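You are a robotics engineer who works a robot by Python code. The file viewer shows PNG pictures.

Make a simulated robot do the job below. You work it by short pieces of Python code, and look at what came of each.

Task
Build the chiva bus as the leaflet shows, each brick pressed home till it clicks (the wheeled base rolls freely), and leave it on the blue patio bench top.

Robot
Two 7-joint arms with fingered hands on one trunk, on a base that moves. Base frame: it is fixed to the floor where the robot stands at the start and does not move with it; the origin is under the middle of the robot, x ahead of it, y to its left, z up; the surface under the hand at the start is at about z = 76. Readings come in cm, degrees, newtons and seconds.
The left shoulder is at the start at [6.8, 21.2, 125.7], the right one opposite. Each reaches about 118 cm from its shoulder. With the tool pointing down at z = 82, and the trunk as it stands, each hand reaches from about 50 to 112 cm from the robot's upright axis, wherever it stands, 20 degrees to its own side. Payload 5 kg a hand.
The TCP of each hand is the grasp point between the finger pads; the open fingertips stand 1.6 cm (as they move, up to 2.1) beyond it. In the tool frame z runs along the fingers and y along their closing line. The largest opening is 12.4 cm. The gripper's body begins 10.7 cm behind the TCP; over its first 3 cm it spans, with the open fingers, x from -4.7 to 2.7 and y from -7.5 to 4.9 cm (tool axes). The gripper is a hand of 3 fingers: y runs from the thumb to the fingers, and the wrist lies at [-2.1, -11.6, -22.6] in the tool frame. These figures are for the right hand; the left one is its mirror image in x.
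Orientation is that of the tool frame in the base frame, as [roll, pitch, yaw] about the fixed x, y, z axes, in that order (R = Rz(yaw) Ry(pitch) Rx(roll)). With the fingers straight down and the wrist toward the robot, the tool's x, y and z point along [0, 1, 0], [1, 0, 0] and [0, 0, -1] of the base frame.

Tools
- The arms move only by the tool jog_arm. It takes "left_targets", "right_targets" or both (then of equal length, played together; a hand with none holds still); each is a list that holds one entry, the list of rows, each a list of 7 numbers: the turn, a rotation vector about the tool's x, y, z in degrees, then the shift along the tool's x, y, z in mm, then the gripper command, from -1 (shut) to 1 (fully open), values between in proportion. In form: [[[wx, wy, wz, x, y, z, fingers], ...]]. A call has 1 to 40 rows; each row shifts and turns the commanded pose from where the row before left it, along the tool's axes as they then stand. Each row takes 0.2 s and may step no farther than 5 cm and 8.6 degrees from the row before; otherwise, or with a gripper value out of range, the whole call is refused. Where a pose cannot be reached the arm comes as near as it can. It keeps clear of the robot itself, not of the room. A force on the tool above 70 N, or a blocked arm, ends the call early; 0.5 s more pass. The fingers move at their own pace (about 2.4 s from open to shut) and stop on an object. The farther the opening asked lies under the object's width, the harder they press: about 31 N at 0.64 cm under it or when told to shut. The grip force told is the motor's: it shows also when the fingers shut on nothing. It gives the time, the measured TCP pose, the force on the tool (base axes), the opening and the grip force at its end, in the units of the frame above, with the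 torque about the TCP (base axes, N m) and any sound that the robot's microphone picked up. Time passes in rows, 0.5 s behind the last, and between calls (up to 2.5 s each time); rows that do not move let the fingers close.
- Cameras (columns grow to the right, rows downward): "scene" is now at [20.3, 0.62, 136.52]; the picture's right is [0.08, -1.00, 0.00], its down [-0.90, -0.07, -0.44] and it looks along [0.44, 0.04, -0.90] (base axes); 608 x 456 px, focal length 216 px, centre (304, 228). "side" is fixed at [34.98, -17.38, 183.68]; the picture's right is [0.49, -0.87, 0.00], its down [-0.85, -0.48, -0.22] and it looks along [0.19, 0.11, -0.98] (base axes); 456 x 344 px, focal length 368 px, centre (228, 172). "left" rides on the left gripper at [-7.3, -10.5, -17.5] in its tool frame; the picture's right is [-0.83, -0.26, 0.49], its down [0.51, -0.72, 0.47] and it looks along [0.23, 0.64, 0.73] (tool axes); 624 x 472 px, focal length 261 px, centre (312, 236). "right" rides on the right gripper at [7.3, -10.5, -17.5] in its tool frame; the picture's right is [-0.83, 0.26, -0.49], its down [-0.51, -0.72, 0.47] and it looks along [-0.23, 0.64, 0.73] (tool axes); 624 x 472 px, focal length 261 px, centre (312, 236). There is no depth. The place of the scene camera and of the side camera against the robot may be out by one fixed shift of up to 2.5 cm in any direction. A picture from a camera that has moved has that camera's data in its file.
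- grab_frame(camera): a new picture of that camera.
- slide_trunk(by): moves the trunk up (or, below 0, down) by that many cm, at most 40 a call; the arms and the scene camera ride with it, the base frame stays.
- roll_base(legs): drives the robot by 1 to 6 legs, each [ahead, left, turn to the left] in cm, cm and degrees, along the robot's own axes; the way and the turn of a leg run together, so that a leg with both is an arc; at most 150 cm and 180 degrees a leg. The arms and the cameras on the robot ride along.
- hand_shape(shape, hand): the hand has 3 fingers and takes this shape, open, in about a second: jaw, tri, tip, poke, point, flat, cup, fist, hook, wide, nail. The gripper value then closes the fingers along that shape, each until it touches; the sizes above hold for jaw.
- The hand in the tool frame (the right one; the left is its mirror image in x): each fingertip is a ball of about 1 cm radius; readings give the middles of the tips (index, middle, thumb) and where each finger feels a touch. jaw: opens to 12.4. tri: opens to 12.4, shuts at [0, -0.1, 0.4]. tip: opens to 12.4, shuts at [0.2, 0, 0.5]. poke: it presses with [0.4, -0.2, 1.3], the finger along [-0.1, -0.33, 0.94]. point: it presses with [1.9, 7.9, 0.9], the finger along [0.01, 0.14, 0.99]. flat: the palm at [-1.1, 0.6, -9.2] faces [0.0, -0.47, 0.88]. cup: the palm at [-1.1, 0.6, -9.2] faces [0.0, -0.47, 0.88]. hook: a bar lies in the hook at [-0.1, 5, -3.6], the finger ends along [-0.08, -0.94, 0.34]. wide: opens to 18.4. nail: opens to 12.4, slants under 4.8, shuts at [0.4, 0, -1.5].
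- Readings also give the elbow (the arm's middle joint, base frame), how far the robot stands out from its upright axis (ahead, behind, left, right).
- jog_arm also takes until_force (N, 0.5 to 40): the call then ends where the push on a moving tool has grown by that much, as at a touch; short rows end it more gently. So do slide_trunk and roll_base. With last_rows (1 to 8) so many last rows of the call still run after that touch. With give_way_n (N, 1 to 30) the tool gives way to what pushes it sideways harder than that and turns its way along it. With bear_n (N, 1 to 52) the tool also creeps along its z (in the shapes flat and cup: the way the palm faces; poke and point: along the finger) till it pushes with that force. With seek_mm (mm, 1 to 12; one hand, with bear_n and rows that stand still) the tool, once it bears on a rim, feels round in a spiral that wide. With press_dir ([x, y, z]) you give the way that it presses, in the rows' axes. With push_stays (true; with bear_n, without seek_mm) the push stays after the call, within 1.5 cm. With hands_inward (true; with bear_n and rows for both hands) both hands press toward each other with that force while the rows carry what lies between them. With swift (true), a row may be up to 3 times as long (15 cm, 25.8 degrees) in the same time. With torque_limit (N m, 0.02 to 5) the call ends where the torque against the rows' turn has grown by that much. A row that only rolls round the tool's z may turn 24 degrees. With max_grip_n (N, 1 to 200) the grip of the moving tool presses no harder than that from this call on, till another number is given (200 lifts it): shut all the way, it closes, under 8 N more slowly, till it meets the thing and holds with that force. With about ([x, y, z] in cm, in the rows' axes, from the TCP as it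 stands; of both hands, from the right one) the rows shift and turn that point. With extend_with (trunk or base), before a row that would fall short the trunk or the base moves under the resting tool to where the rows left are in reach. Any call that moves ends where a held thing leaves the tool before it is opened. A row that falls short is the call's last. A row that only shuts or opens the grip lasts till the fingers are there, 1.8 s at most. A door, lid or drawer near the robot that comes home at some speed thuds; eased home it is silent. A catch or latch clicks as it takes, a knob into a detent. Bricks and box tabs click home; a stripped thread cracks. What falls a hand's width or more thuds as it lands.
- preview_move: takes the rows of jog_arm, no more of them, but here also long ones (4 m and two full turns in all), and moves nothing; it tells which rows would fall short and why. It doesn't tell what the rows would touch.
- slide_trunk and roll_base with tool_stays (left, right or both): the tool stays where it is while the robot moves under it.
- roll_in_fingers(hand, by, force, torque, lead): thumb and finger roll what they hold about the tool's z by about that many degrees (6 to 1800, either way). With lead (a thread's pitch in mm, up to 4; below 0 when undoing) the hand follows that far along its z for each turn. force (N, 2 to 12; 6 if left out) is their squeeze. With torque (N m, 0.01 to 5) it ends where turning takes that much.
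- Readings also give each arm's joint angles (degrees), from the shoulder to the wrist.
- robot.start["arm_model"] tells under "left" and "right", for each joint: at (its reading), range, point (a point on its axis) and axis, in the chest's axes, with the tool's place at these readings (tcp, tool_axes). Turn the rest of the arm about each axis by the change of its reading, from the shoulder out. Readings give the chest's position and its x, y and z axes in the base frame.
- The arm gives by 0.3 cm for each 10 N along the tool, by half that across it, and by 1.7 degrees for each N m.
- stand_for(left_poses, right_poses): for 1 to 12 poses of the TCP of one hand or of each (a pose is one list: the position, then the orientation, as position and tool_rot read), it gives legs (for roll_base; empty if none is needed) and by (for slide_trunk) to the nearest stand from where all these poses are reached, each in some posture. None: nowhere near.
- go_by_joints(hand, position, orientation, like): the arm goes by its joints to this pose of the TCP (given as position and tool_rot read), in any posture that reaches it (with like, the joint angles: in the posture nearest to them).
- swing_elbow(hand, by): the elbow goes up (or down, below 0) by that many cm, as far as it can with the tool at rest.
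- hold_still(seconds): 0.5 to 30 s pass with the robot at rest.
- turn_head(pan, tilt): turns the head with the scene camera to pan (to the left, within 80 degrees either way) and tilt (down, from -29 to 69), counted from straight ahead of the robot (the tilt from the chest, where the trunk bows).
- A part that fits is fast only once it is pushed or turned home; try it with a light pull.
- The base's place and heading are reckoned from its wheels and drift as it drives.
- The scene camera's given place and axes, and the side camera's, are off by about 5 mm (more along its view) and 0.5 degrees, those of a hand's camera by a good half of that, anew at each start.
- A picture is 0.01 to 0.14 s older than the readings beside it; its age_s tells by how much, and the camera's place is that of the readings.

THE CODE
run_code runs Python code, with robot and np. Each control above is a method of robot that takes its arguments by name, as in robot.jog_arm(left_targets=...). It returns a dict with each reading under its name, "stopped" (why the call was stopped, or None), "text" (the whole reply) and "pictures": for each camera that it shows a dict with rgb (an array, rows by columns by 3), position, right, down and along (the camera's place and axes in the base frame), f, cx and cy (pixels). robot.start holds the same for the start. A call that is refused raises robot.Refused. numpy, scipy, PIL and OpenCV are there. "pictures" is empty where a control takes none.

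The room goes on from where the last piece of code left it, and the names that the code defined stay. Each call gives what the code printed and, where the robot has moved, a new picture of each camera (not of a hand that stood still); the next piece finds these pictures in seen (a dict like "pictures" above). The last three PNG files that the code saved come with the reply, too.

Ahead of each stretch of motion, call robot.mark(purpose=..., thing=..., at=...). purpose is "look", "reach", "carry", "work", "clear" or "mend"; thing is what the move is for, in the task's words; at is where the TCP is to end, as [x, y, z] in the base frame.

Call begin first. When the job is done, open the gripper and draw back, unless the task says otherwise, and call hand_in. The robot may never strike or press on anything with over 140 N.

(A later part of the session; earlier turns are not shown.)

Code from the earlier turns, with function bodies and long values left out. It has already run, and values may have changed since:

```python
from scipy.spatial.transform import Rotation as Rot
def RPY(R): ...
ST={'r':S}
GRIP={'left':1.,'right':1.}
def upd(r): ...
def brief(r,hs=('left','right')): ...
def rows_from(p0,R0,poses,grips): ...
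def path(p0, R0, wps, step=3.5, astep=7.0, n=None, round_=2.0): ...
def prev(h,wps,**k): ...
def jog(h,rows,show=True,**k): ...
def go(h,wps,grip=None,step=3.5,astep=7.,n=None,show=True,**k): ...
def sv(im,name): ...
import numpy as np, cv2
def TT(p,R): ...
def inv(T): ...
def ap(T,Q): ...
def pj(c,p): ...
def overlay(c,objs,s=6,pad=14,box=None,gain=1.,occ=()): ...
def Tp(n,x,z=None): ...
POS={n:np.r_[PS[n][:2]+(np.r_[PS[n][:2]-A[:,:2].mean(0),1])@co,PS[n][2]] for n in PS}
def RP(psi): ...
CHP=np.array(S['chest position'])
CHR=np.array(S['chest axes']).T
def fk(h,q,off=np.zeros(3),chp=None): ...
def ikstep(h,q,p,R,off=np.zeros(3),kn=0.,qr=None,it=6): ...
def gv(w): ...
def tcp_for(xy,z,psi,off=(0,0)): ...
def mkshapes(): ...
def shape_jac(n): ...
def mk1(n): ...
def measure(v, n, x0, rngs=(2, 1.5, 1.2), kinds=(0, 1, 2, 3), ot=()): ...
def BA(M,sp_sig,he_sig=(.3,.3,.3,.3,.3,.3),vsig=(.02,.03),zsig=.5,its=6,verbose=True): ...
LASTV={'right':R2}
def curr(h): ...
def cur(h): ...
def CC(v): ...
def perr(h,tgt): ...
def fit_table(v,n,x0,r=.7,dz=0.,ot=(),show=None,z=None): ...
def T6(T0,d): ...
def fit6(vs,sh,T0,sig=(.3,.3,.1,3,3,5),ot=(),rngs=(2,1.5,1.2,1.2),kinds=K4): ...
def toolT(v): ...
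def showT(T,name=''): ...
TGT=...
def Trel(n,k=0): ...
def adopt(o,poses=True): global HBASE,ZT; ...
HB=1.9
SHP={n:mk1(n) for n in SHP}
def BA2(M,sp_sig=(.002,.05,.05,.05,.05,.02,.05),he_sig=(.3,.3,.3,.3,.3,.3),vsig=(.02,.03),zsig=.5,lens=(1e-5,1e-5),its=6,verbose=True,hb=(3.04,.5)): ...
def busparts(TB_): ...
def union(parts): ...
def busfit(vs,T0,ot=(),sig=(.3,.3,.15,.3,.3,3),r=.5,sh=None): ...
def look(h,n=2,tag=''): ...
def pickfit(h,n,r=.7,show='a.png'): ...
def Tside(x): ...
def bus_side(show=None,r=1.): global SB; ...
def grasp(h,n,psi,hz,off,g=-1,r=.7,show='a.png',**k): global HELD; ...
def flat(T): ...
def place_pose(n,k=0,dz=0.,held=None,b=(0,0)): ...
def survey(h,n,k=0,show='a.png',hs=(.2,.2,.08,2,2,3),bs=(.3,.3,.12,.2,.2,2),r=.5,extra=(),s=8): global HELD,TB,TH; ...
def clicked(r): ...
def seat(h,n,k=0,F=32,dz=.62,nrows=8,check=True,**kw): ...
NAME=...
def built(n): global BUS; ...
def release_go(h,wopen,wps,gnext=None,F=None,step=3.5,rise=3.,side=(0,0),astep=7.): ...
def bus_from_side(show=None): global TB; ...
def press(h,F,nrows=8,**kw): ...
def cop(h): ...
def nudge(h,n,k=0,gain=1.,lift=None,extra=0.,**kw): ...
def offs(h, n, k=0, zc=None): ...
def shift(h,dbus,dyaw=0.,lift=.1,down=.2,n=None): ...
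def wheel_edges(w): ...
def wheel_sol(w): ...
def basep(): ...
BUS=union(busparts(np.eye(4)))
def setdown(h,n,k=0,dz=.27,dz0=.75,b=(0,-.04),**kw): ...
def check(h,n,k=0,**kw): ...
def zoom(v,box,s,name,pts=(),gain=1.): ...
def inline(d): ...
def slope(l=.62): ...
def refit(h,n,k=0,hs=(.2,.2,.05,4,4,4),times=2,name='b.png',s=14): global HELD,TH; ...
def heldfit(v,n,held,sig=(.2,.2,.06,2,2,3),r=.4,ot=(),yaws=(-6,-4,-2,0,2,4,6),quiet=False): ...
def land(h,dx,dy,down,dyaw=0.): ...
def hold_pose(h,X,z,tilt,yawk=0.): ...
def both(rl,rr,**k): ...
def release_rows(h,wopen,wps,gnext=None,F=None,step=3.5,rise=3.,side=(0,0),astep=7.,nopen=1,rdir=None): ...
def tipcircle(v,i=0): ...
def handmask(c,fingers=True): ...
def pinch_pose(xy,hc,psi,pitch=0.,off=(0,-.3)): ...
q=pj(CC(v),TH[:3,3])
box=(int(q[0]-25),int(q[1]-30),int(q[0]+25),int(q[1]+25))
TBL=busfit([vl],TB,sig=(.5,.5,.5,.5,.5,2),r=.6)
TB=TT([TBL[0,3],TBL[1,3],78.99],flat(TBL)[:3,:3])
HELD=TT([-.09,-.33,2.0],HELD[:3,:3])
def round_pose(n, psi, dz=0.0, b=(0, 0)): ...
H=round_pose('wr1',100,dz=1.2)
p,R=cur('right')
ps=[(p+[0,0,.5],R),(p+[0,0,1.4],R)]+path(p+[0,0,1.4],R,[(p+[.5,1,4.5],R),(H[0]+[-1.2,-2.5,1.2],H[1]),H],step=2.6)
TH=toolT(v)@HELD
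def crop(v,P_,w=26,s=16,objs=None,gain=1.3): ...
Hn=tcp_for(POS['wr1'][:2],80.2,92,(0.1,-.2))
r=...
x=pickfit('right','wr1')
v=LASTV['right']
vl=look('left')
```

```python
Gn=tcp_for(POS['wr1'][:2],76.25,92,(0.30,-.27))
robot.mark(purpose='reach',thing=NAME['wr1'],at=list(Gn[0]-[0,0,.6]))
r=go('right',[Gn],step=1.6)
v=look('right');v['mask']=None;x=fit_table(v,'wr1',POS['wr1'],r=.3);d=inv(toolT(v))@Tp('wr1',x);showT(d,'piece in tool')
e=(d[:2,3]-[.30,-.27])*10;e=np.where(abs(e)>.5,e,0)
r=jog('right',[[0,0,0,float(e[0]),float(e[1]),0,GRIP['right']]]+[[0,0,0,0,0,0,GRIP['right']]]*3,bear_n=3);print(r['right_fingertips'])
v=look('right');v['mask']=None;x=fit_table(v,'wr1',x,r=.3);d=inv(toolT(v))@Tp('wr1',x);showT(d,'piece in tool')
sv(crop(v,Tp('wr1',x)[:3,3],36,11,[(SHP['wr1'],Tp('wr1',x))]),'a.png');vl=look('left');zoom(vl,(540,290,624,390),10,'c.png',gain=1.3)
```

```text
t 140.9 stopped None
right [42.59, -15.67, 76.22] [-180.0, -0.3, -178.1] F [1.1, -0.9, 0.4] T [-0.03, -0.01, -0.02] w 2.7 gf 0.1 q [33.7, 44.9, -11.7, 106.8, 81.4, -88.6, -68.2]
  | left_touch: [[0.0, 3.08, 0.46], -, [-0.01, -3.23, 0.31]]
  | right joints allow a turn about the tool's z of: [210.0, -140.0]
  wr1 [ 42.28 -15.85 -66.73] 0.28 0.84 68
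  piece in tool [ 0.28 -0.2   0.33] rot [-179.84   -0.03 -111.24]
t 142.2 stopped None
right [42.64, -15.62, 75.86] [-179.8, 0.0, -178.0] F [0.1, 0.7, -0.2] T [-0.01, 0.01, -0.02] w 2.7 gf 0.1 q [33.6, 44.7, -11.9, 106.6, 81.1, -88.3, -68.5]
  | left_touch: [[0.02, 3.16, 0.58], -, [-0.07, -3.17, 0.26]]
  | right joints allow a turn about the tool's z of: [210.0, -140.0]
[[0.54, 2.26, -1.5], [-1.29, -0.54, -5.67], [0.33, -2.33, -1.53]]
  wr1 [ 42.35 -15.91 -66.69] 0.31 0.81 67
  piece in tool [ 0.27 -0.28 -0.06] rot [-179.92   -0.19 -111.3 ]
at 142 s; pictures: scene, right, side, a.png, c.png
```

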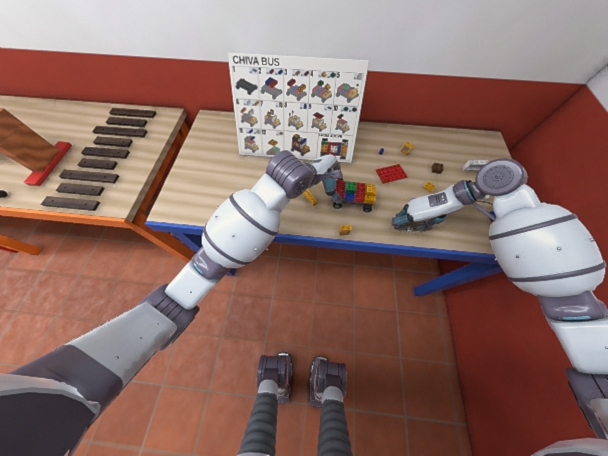

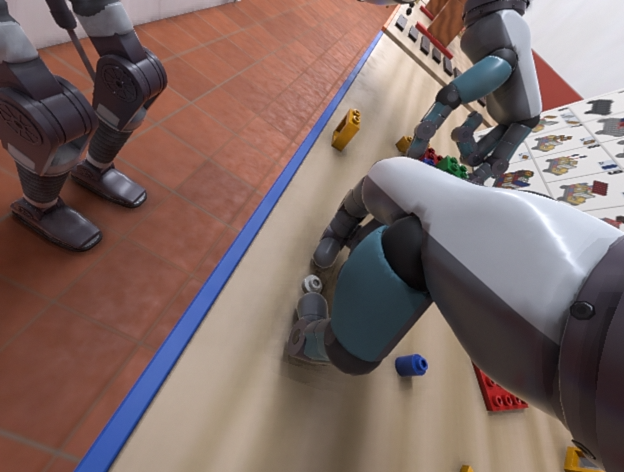

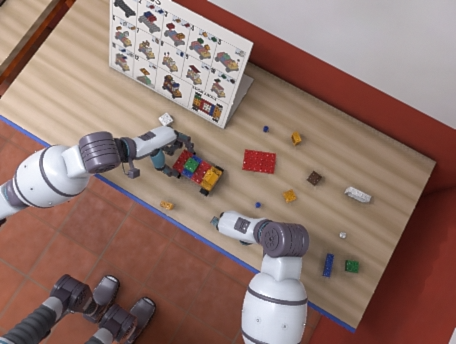

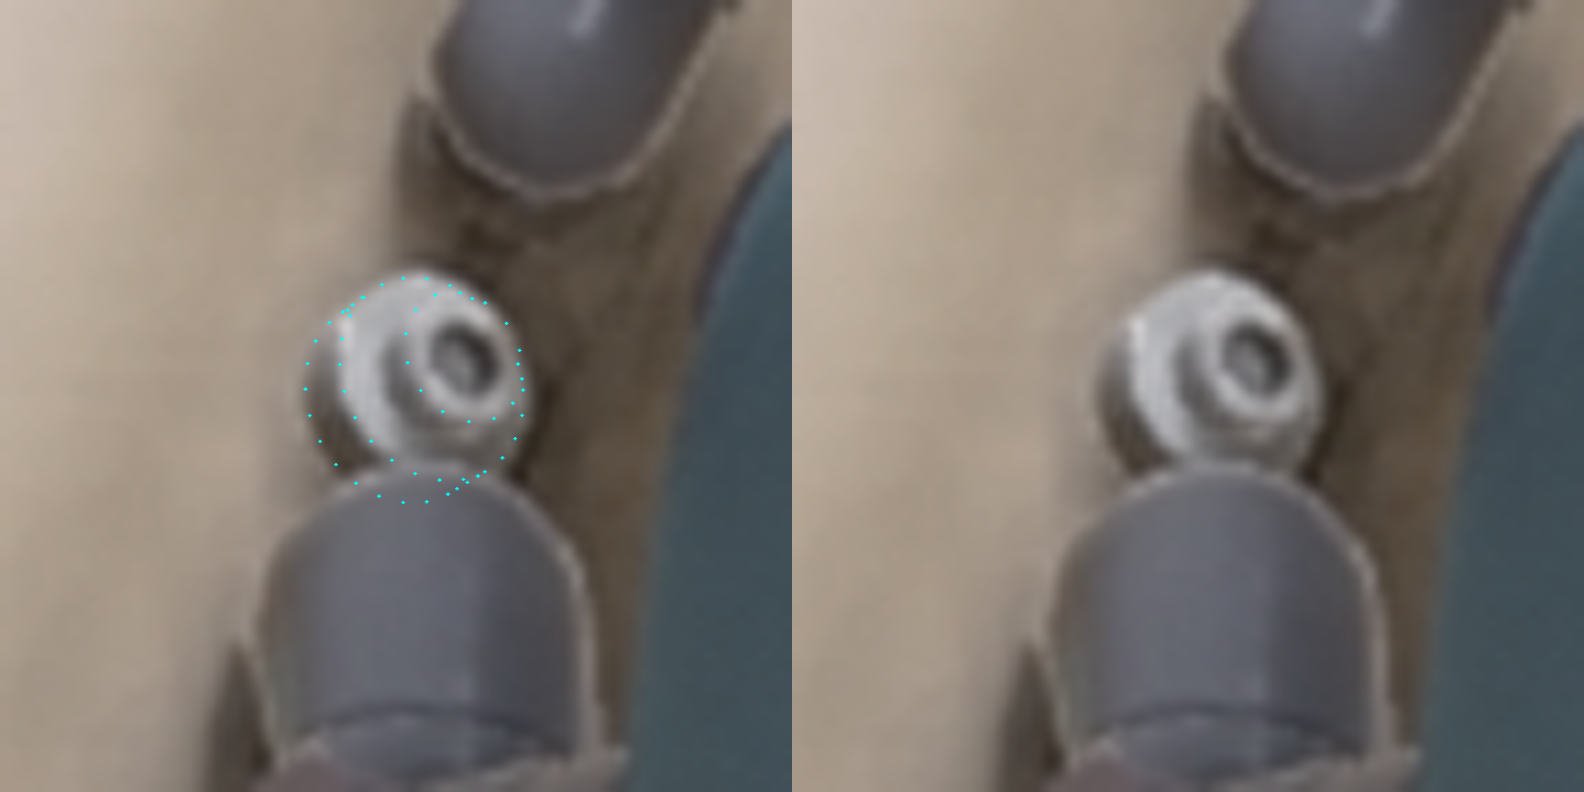

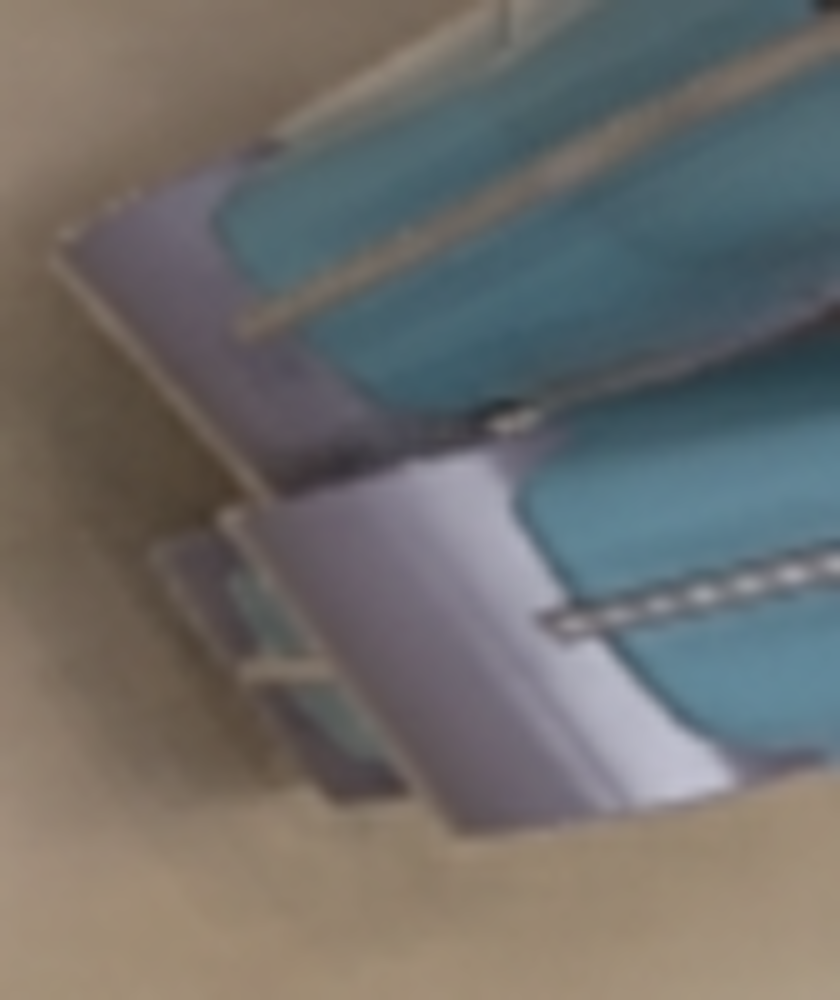

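```python
import inspect
from PIL import Image
for cam in ['right','left','side']:
    r=robot.grab_frame(camera=cam)
    im=r['pictures'][cam]['rgb']
    Image.fromarray(np.asarray(im).astype(np.uint8)).resize((im.shape[1]*2,im.shape[0]*2),Image.BICUBIC).save(cam+'_now.png')
```

```text
at 142 s; pictures: right_now.png, left_now.png, side_now.png
```

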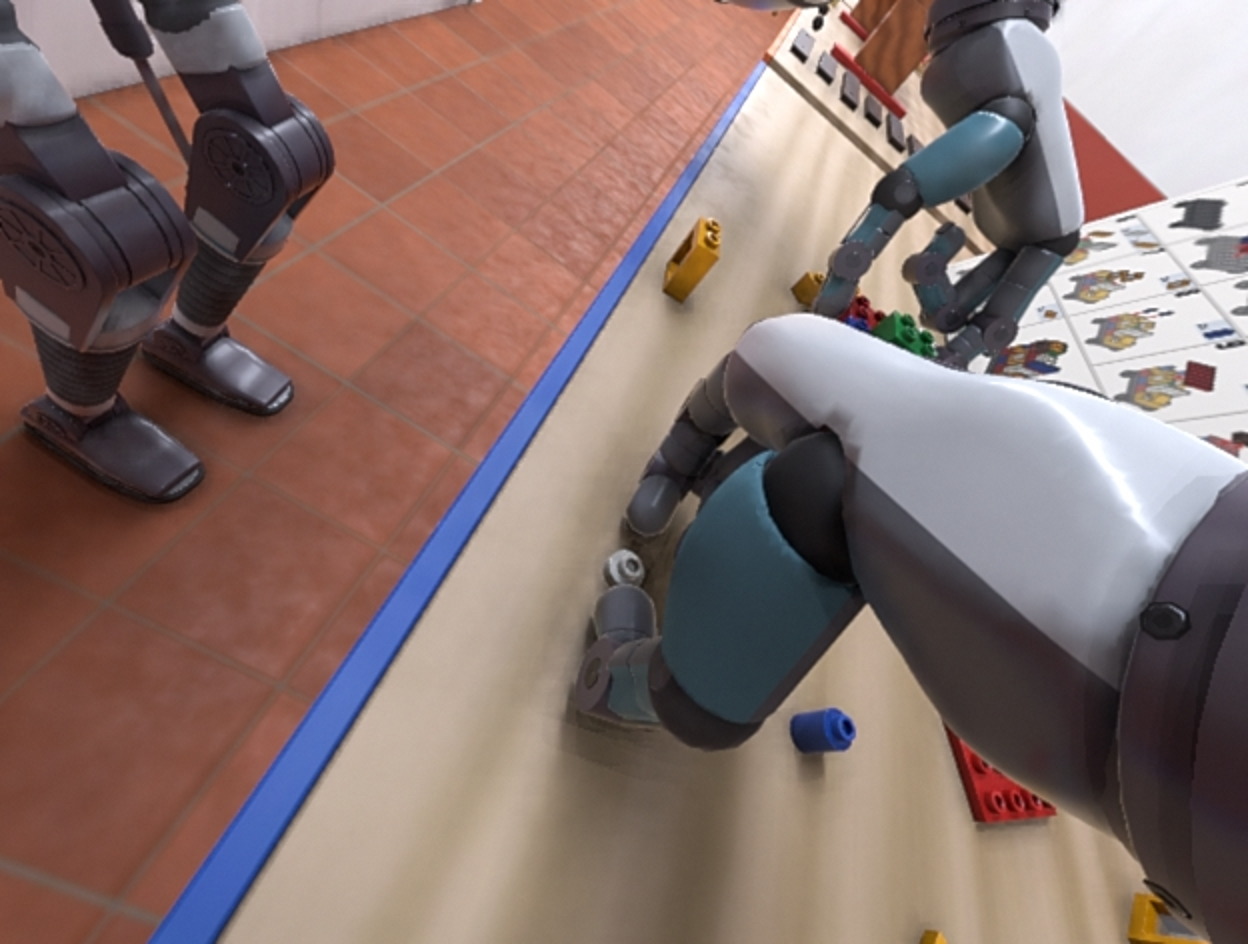

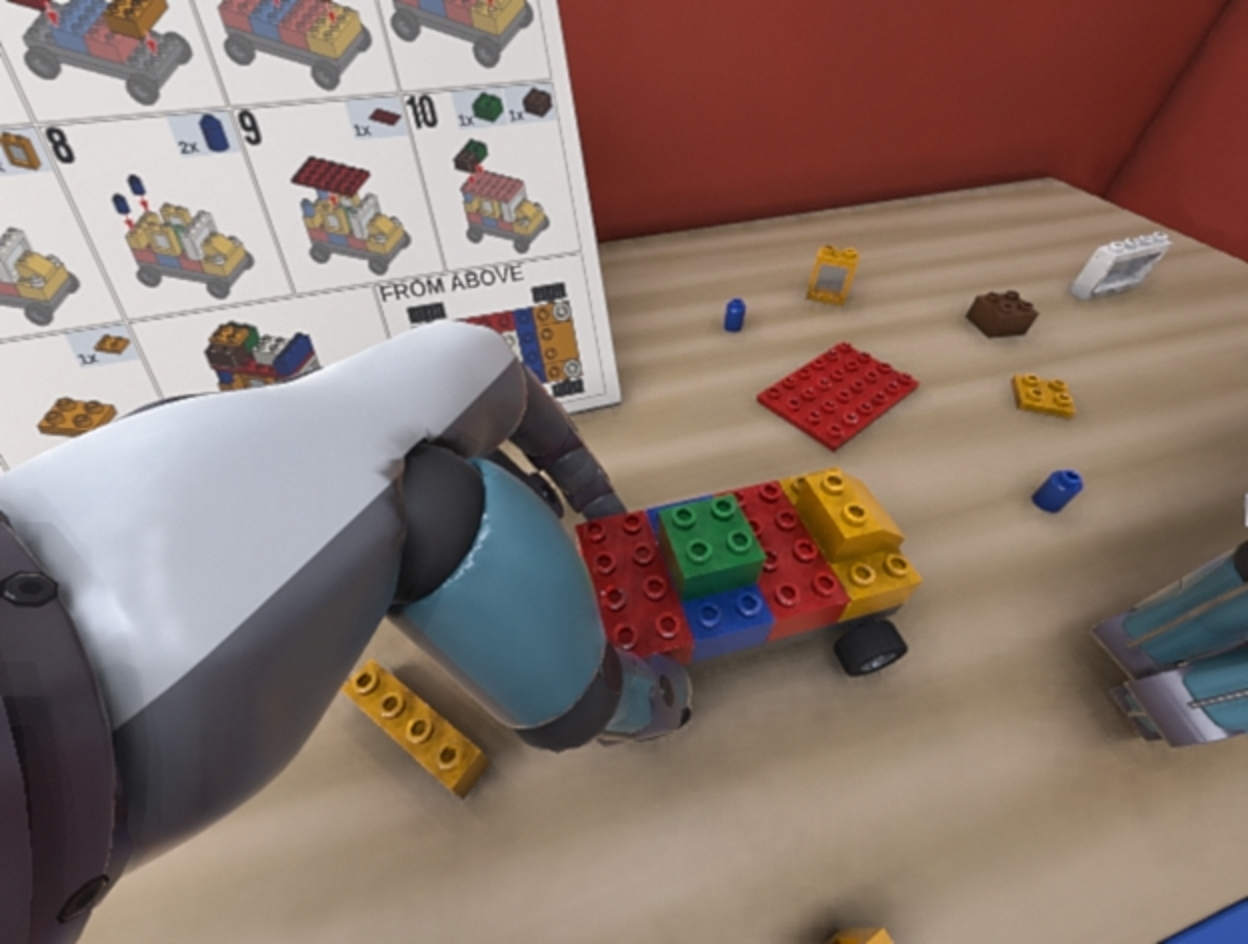

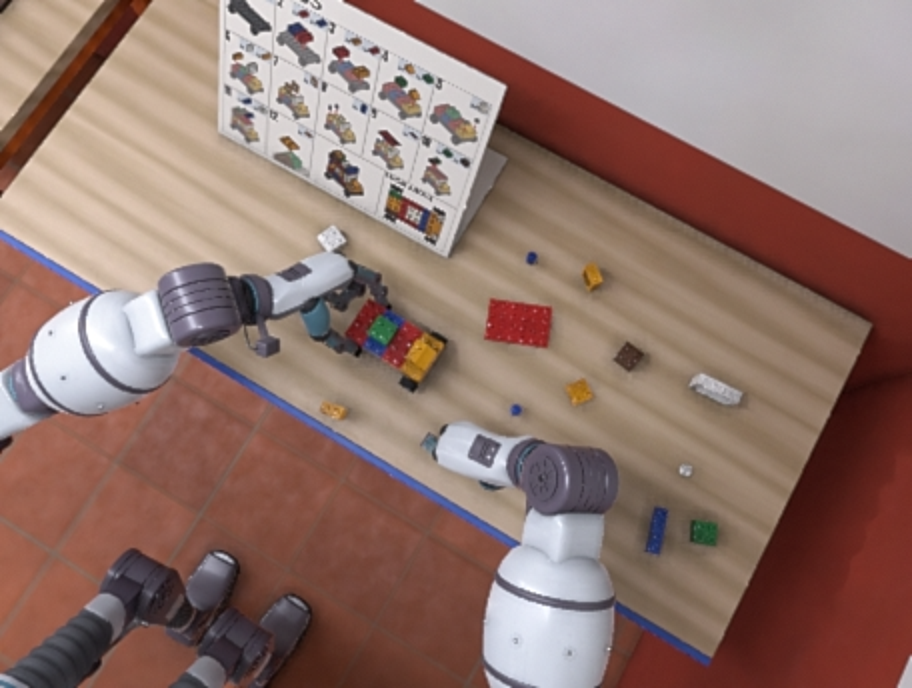

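```python
robot.mark(purpose='reach',thing=NAME['wr1'],at=[42.64,-15.62,75.55])
r=jog('right',[[0,0,0,0,0,0,GRIP['right']]]*4,bear_n=3)
print(r['right_fingertips'],r.get('right_mean force'))
```

```text
t 143.4 stopped None
right [42.76, -15.53, 75.39] [-179.9, 0.0, -178.0] F [-0.2, 0.7, 3.3] T [0.04, 0.07, 0.0] w 2.71 gf 0.1 q [33.5, 44.6, -12.0, 106.3, 81.0, -88.0, -68.8]
  | left_touch: [[-0.07, 3.08, 0.51], -, [-0.09, -3.18, 0.31]]
  | right_touch: [[1.07, 1.69, -0.5], -, -]
  | right joints allow a turn about the tool's z of: [220.0, -140.0]
[[0.54, 2.26, -1.5], [-1.29, -0.54, -5.67], [0.33, -2.33, -1.53]] [-0.12, 0.07, 0.53]
at 143 s; pictures: scene, right, side
```

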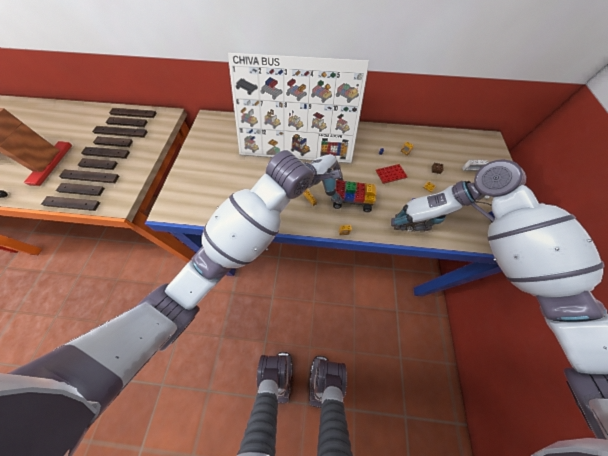

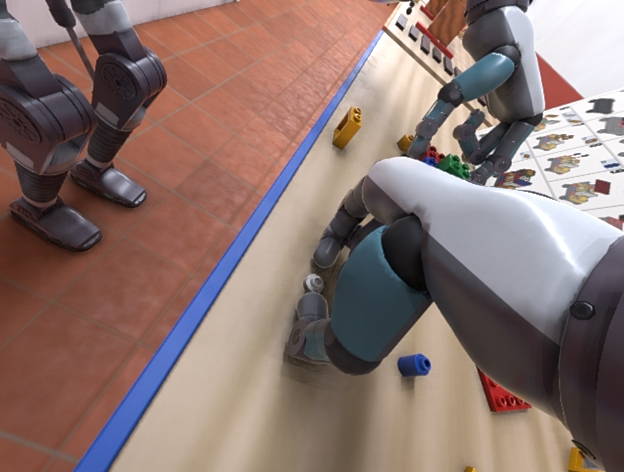

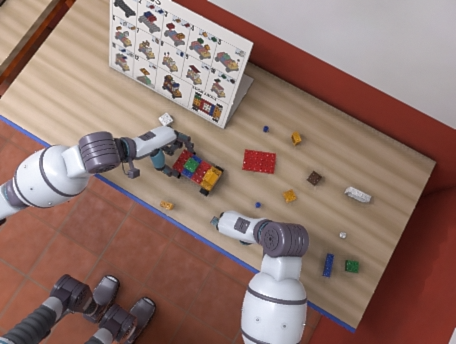

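```python
r=jog('right',[[0,0,0,0,0,0,-1]]*2,bear_n=3,max_grip_n=5)
print(r['right_fingertips'],r.get('right_mean force'))
v=look('right',tag='wr1 nail grip');v['mask']=None
x=fit_table(v,'wr1',POS['wr1'],r=.4)
T=Tp('wr1',x);HELD=inv(toolT(v))@T;showT(HELD,'in hand')
sv(crop(v,T[:3,3],w=30,s=12,objs=[(SHP['wr1'],T)]),'a.png')
```

```text
t 145.4 stopped None
right [42.69, -15.59, 75.38] [180.0, 0.0, -178.2] F [0.8, -0.4, 2.7] T [0.02, -0.01, 0.02] w 1.07 gf 4.9 q [33.3, 44.7, -11.9, 106.4, 81.1, -88.0, -68.8]
  | left_touch: [[0.0, 3.13, 0.51], -, [0.02, -3.23, 0.3]]
  | right_touch: [[0.41, 0.67, -1.05], -, [0.28, -0.95, -1.15]]
  | right joints allow a turn about the tool's z of: [220.0, -140.0]
[[0.63, 1.29, -1.55], [-1.3, -0.55, -6.7], [0.3, -1.73, -1.63]] [-0.59, -0.04, 3.0]
  wr1 [ 42.37 -15.89 -66.74] 0.26 0.66 67
  in hand [ 0.25 -0.32 -0.49] rot [-179.97    0.   -111.31]
at 145 s; pictures: scene, right, side, a.png
```

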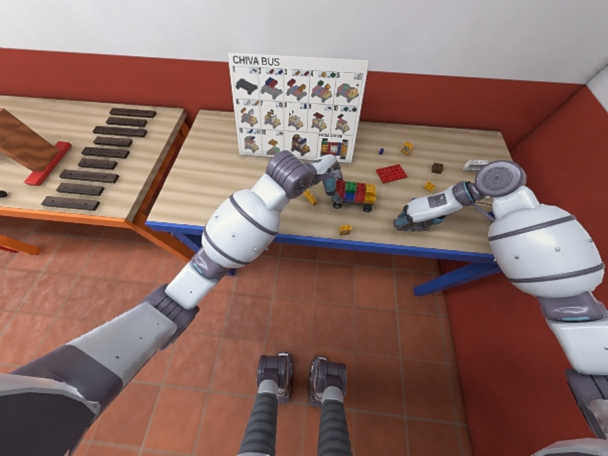

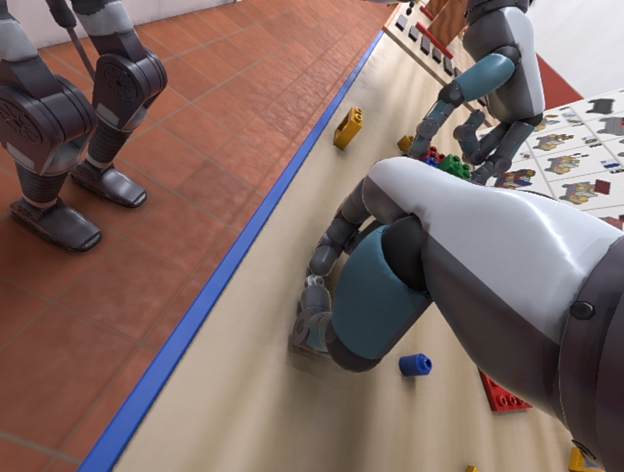

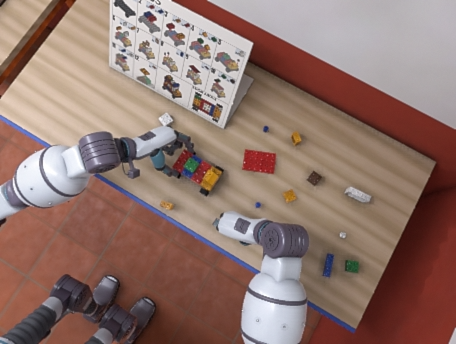

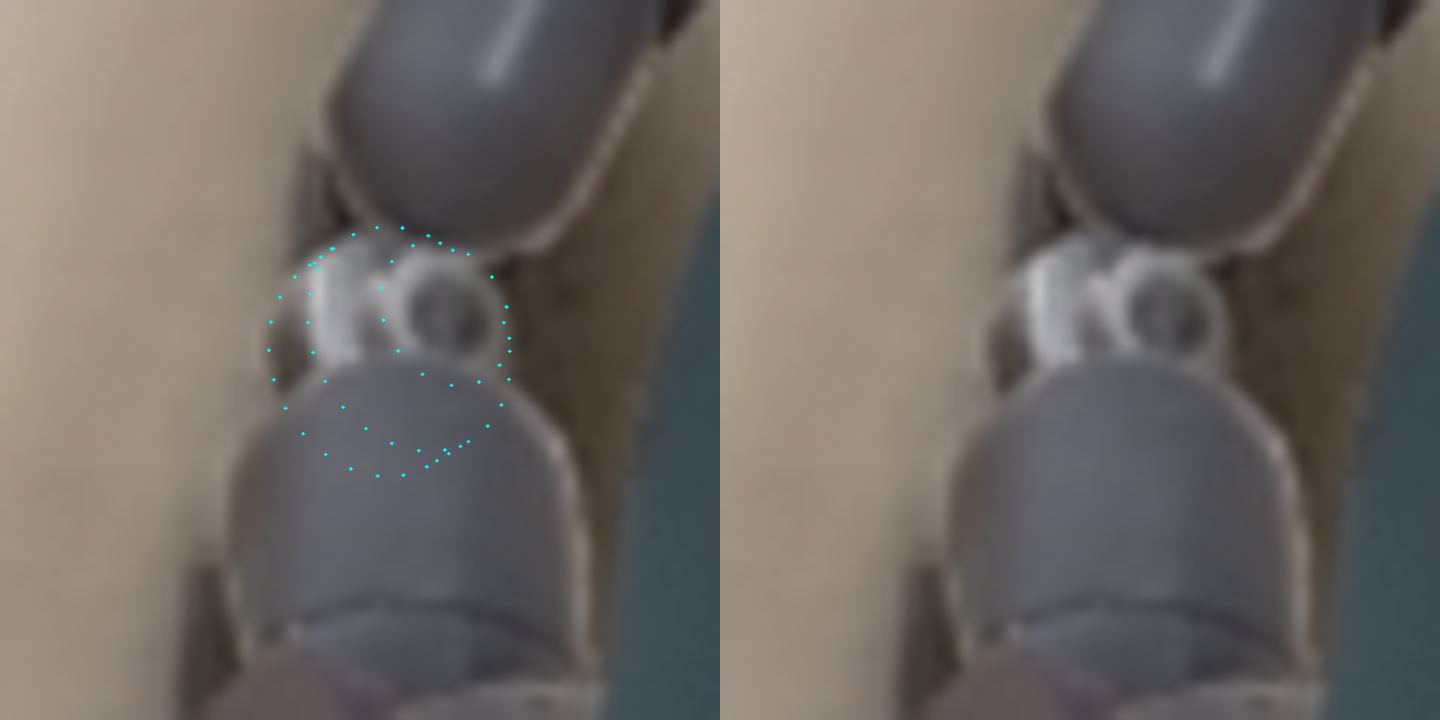

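```python
robot.mark(purpose='carry',thing=NAME['wr1'],at=[42.7,-15.6,78.6])
r=jog('right',[[0,0,0,0,0,-8,-1]]*4)
print(r['right_fingertips'])
v=look('right',tag='wr1 lifted');v['mask']=None
T=toolT(v)@HELD
sv(crop(v,T[:3,3],w=30,s=12,objs=[(SHP['wr1'],T)]),'a.png')
```

```text
t 146.6 stopped None
right [42.76, -15.65, 78.53] [-179.9, 0.0, -178.2] F [1.0, -0.7, -0.4] T [-0.02, -0.02, 0.03] w 0.96 gf 5.0 q [34.7, 45.7, -11.1, 108.4, 82.7, -89.6, -66.2]
  | left_touch: [[0.0, 3.08, 0.53], -, [0.0, -3.14, 0.32]]
  | right_touch: [[0.33, 0.59, -0.83], -, [0.29, -0.94, -0.74]]
  | right joints allow a turn about the tool's z of: [210.0, -140.0]
[[0.63, 1.29, -1.55], [-1.29, -0.35, -6.79], [0.3, -1.73, -1.63]]
at 147 s; pictures: scene, right, side, a.png
```

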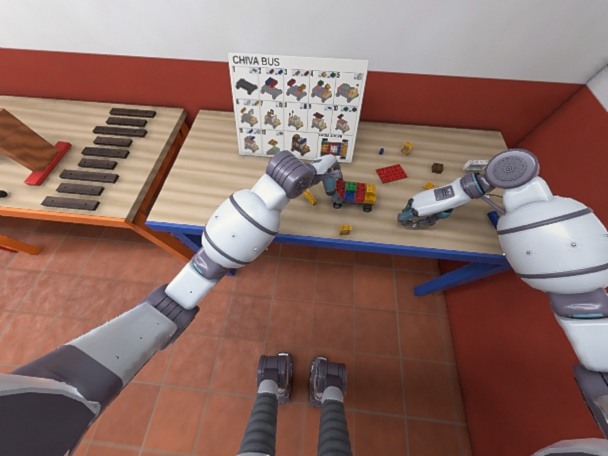

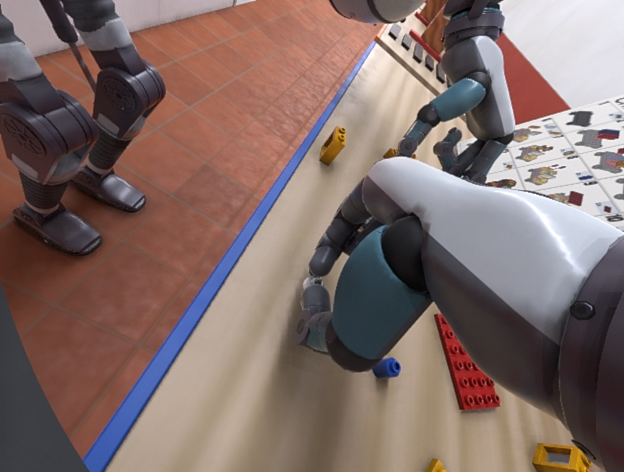

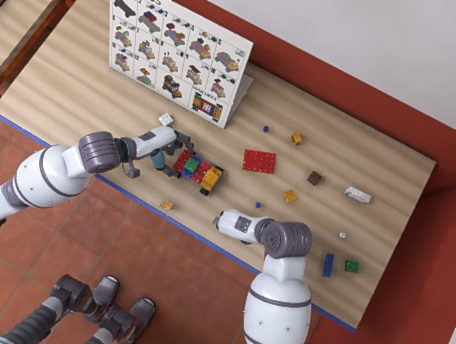

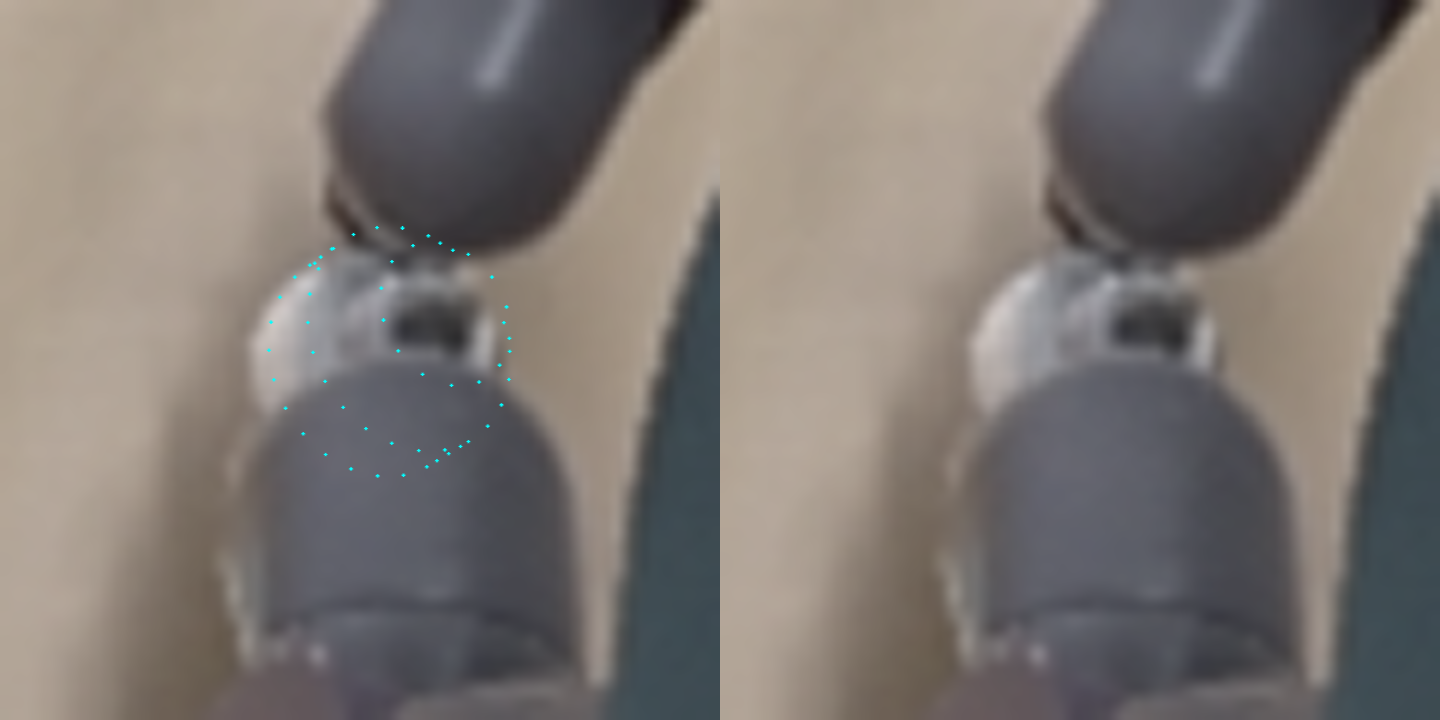

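```python
HELD=HELD.copy();HELD[:3,3]=[.24,-.335,-.25]
T=toolT(v)@HELD
sv(crop(v,T[:3,3],w=20,s=18,objs=[(SHP['wr1'],T)]),'a.png')
H=round_pose('wr1',104,dz=1.3,b=(0,-.3));print(H[0])
p,R=cur('right')
wps=[(p+[.5,1,3.2],R),(H[0]+[-1.5,-2.5,.9],H[1]),H]
prev('right',wps,step=2.5)
E=SHP['wr1'].E;print(E.shape,np.unique(np.round(np.c_[np.hypot(E[:,0],E[:,1]),E[:,2],E[:,6:]],2),axis=0))
```

```text
[49.23 -2.86 81.94]
every row is in reach
right fingertips at the last pose, as now bent (base frame): [[48.3, -1.7, 83.4], [50.5, -2.9, 88.7], [49.3, -4.6, 83.6]]
(74, 7) [[0.25 0.98 3.  ]
 [0.48 0.98 1.  ]
 [0.76 0.   2.  ]
 [0.76 0.53 0.  ]]
at 147 s; pictures: scene, side, a.png
```

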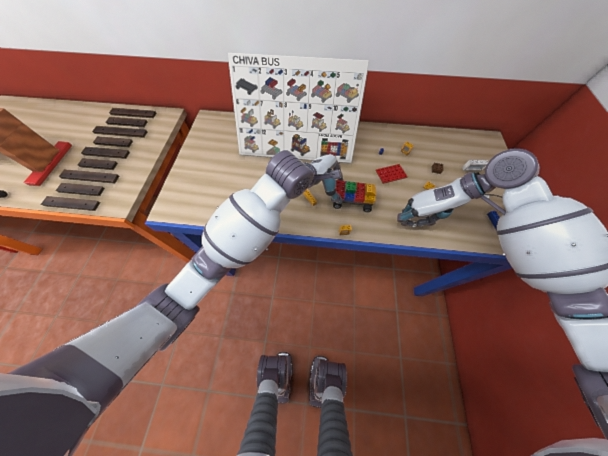

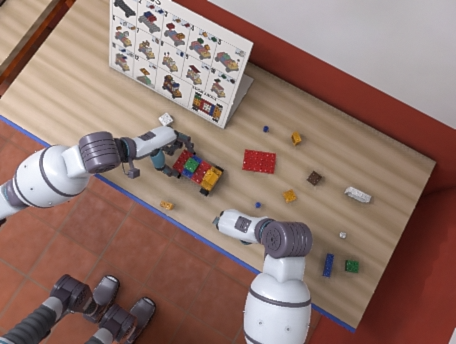

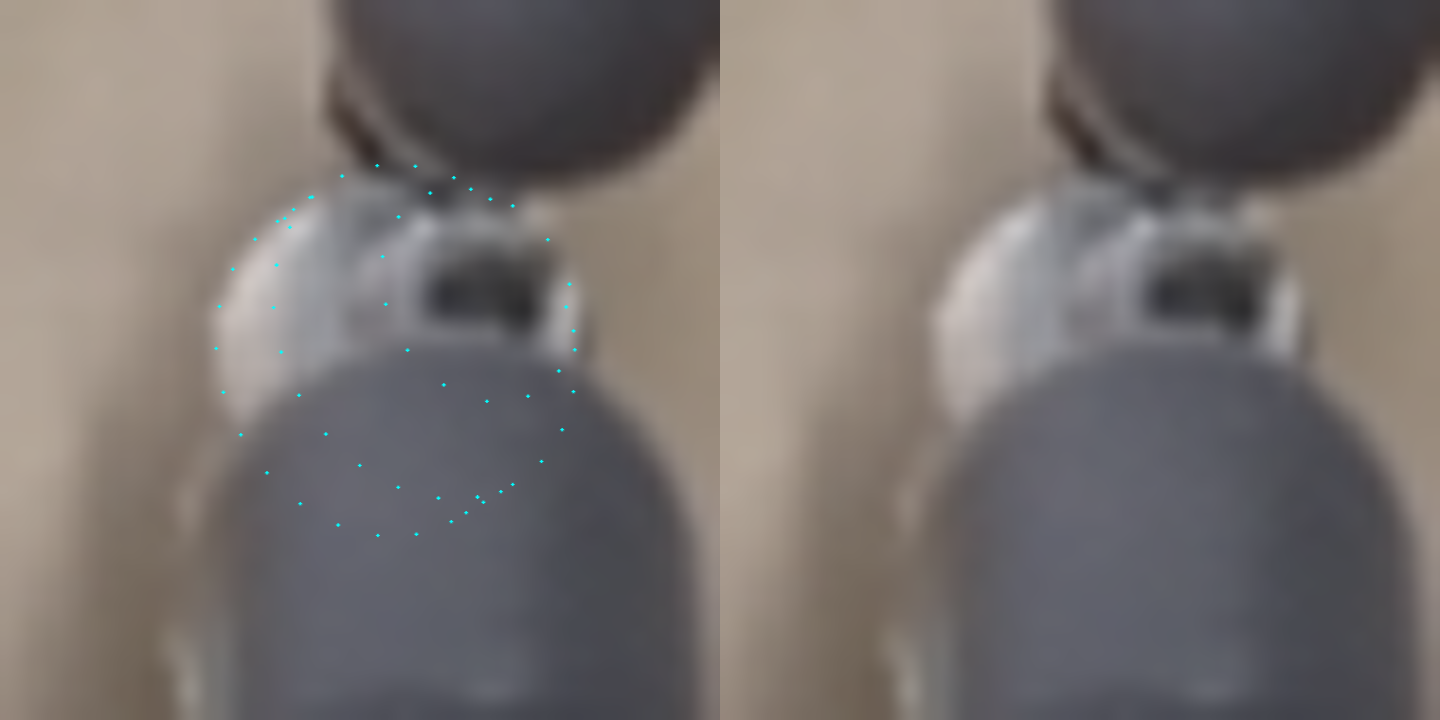

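```python
robot.mark(purpose='carry',thing=NAME['wr1'],at=[float(a) for a in H[0]])
r=go('right',wps,step=2.5)
print(r['right_fingertips'])
v=look('right',n=4,tag='wr1 over');v['mask']=None
T=toolT(v)@HELD
vl=look('left',n=4,tag='wr1 over L')
sv(crop(v,T[:3,3],w=45,s=8,objs=[(SHP['wr1'],T),(BUS,TB)]),'a.png')
sv(crop(vl,T[:3,3],w=45,s=8,objs=[(SHP['wr1'],T),(BUS,TB)]),'b.png')
```

```text
t 148.7 stopped None
right [49.17, -2.87, 81.95] [180.0, -0.3, -166.3] F [0.1, -0.2, 0.8] T [0.02, -0.01, 0.02] w 0.97 gf 3.8 q [52.7, 34.6, -25.5, 102.4, 79.9, -97.0, -64.9]
  | left_touch: [[-0.02, 3.02, 0.57], -, [-0.06, -3.23, 0.36]]
  | right_touch: [[0.31, 0.56, -0.76], -, [0.22, -1.04, -0.85]]
  | right joints allow a turn about the tool's z of: [160.0, -140.0]
[[0.63, 1.29, -1.55], [-1.29, -0.35, -6.79], [0.3, -1.73, -1.63]]
at 149 s; pictures: scene, right, side, a.png, b.png
```

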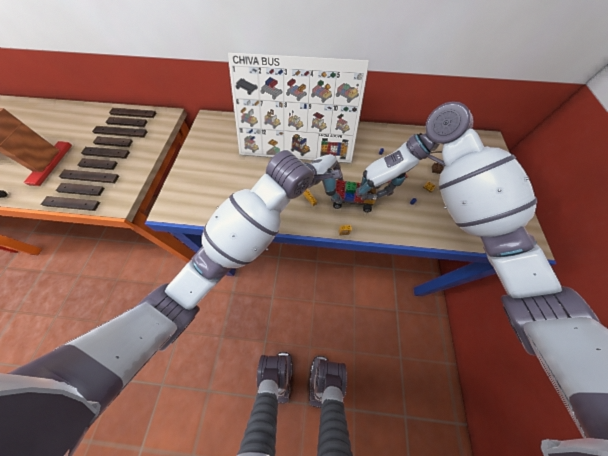

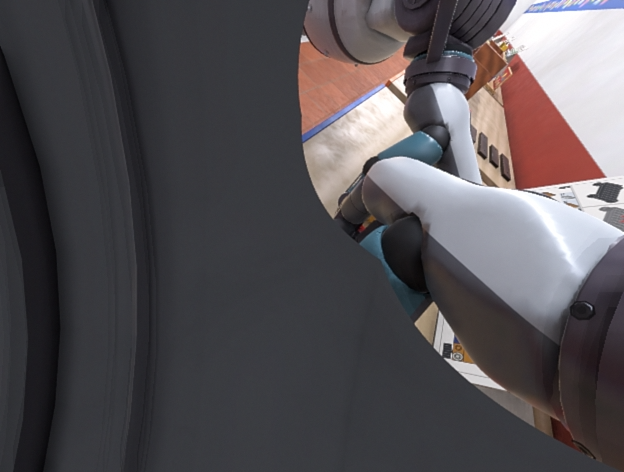

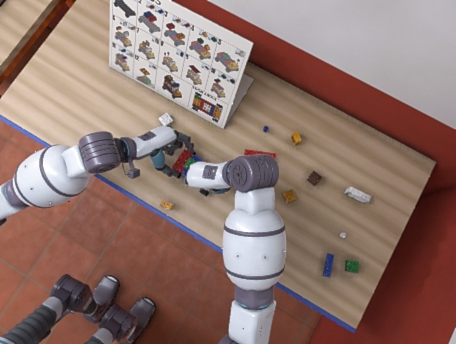

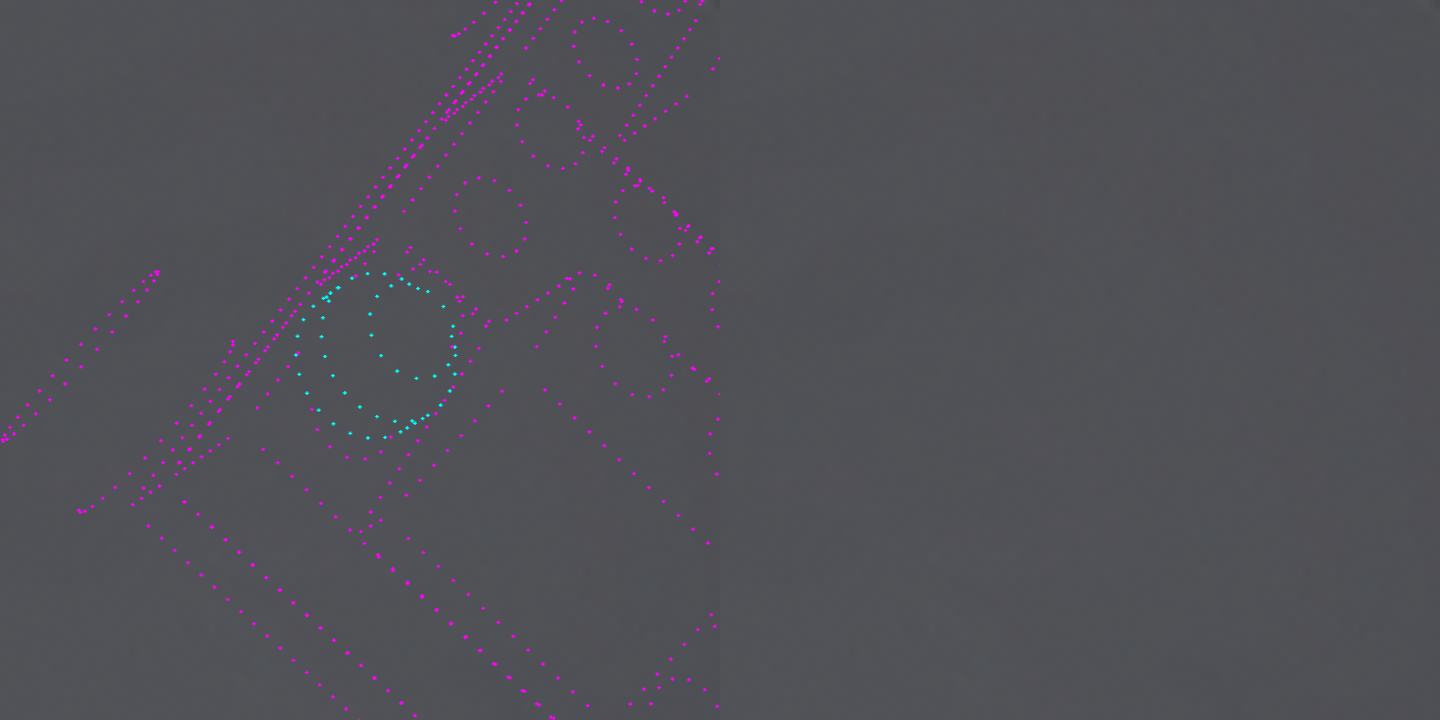

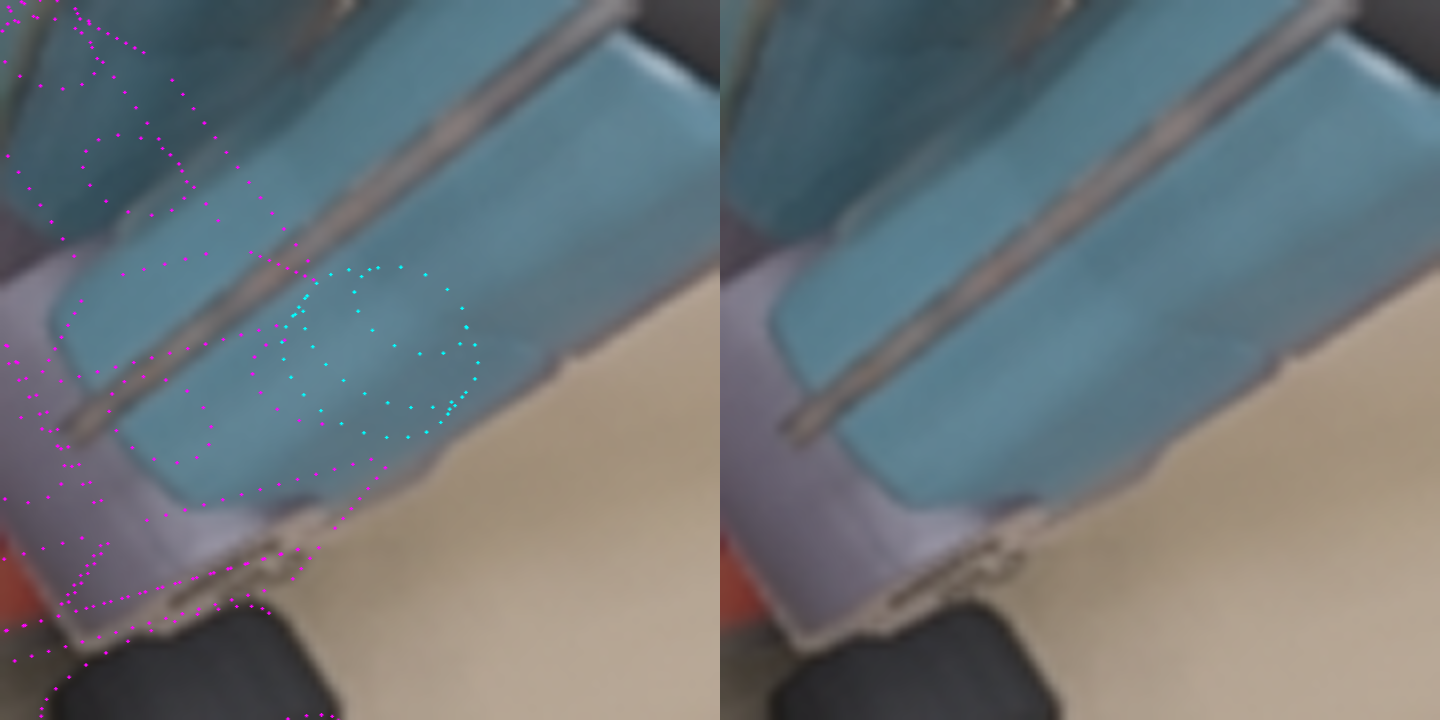

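```python
def chest_now():
    global CHP,CHR
    CHP=np.array(ST['r']['chest position']);CHR=np.array(ST['r']['chest axes']).T
print(CHP,ST['r']['chest position']);chest_now()
def nullsweep(h,q,sgn,N=12,d=3.):
    q=np.array(q,float);p,R=fk(h,q)[:2];out=[]
    for i in range(N):
        pp,RR,pts,axs=fk(h,q);J=np.vstack([np.cross(axs,pp-pts).T/100,axs.T*.3]);n=np.linalg.svd(J)[2][-1]
        if (fk(h,q+n*.1)[2][3][2]-pts[3][2])*sgn<0: n=-n
        q,e=ikstep(h,q+n*d,p,R);pts=fk(h,q)[2];out.append((q.copy(),pts))
    return out
def camgap(h,q):
    p,R,pts,axs=fk(h,q);c=p+R@np.array([7.3 if h=='right' else -7.3,-10.5,-17.5]);a,b=pts[3],pts[5];u=(b-a)/np.linalg.norm(b-a)
    # distance of the sight line (camera to TCP) from the forearm's axis
    L=[c+(p-c)*t for t in np.linspace(0,1,30)];return min(np.linalg.norm(np.cross(x-a,u)) for x in L),np.linalg.norm(np.cross(c-a,u))
q0=ST['r']['right_joint angles']
print(fk('right',q0)[0],camgap('right',q0),camgap('right',[34.7,45.7,-11.1,108.4,82.7,-89.6,-66.2]),camgap('right',[33.3, 44.7, -11.9, 106.4, 81.1, -88.0, -68.8]))
for q,pts in nullsweep('right',q0,1,N=12,d=4): print(np.round(q),np.round(pts[3],1),np.round(camgap('right',q),1))
```

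```text
[  5.     0.05 126.52] [-6.77, 14.41, 126.73]
[49.29 -2.88 81.93] (np.float64(3.8420624370586687), np.float64(3.8420624370586687)) (np.float64(4.962671384033059), np.float64(4.962671384033059)) (np.float64(5.174258804740636), np.float64(5.174258804740636))
[ 54.  36. -28. 102.  81. -95. -65.] [ 16.6 -33.7  92.5] [4.2 4.2]
[ 55.  38. -30. 102.  83. -93. -64.] [ 16.8 -34.8  93.6] [4.5 4.5]
[ 56.  40. -33. 102.  84. -91. -64.] [ 17.1 -35.7  94.6] [4.8 4.8]
[ 57.  41. -35. 102.  86. -89. -64.] [ 17.4 -36.6  95.7] [5.1 5.1]
[ 59.  42. -38. 102.  87. -87. -64.] [ 17.7 -37.4  96.7] [5.4 5.4]
[ 60.  44. -40. 102.  89. -85. -64.] [ 18.  -38.2  97.8] [5.7 5.7]
[ 62.  45. -43. 102.  90. -83. -64.] [ 18.3 -38.9  98.9] [5.9 5.9]
[ 64.  46. -45. 102.  91. -82. -64.] [ 18.6 -39.6 100. ] [6.2 6.2]
[ 65.  47. -48. 102.  93. -80. -64.] [ 18.9 -40.2 101. ] [6.4 6.4]
[ 67.  48. -51. 102.  94. -78. -64.] [ 19.2 -40.7 102.1] [6.6 6.6]
[ 69.  49. -53. 102.  95. -77. -64.] [ 19.5 -41.2 103.1] [6.9 6.9]
[ 71.  50. -56. 102.  96. -75. -64.] [ 19.9 -41.6 104.2] [7.1 7.1]
at 149 s; pictures: none, as the robot has not moved
```

```python
robot.mark(purpose='look',thing=NAME['wr1'],at=[float(a) for a in H[0]])
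r=upd(robot.swing_elbow(hand='right',by=6));brief(r,('right',))
v=look('right',n=4,tag='wr1 over');v['mask']=None
T=toolT(v)@HELD
sv(crop(v,T[:3,3],w=45,s=8,objs=[(SHP['wr1'],T),(BUS,TB)]),'a.png')
```

```text
t 149.8 stopped None
right [49.15, -2.9, 81.9] [179.8, 0.0, -166.3] F [0.2, -0.7, 0.0] T [0.0, -0.01, -0.03] w 0.97 gf 5.0 q [58.2, 42.0, -36.5, 102.5, 86.6, -87.7, -63.9]
  | left_touch: [[0.01, 3.12, 0.54], -, [-0.01, -3.14, 0.29]]
  | right_touch: [[0.32, 0.64, -0.76], -, [0.19, -1.01, -0.84]]
at 150 s; pictures: scene, side, a.png
```

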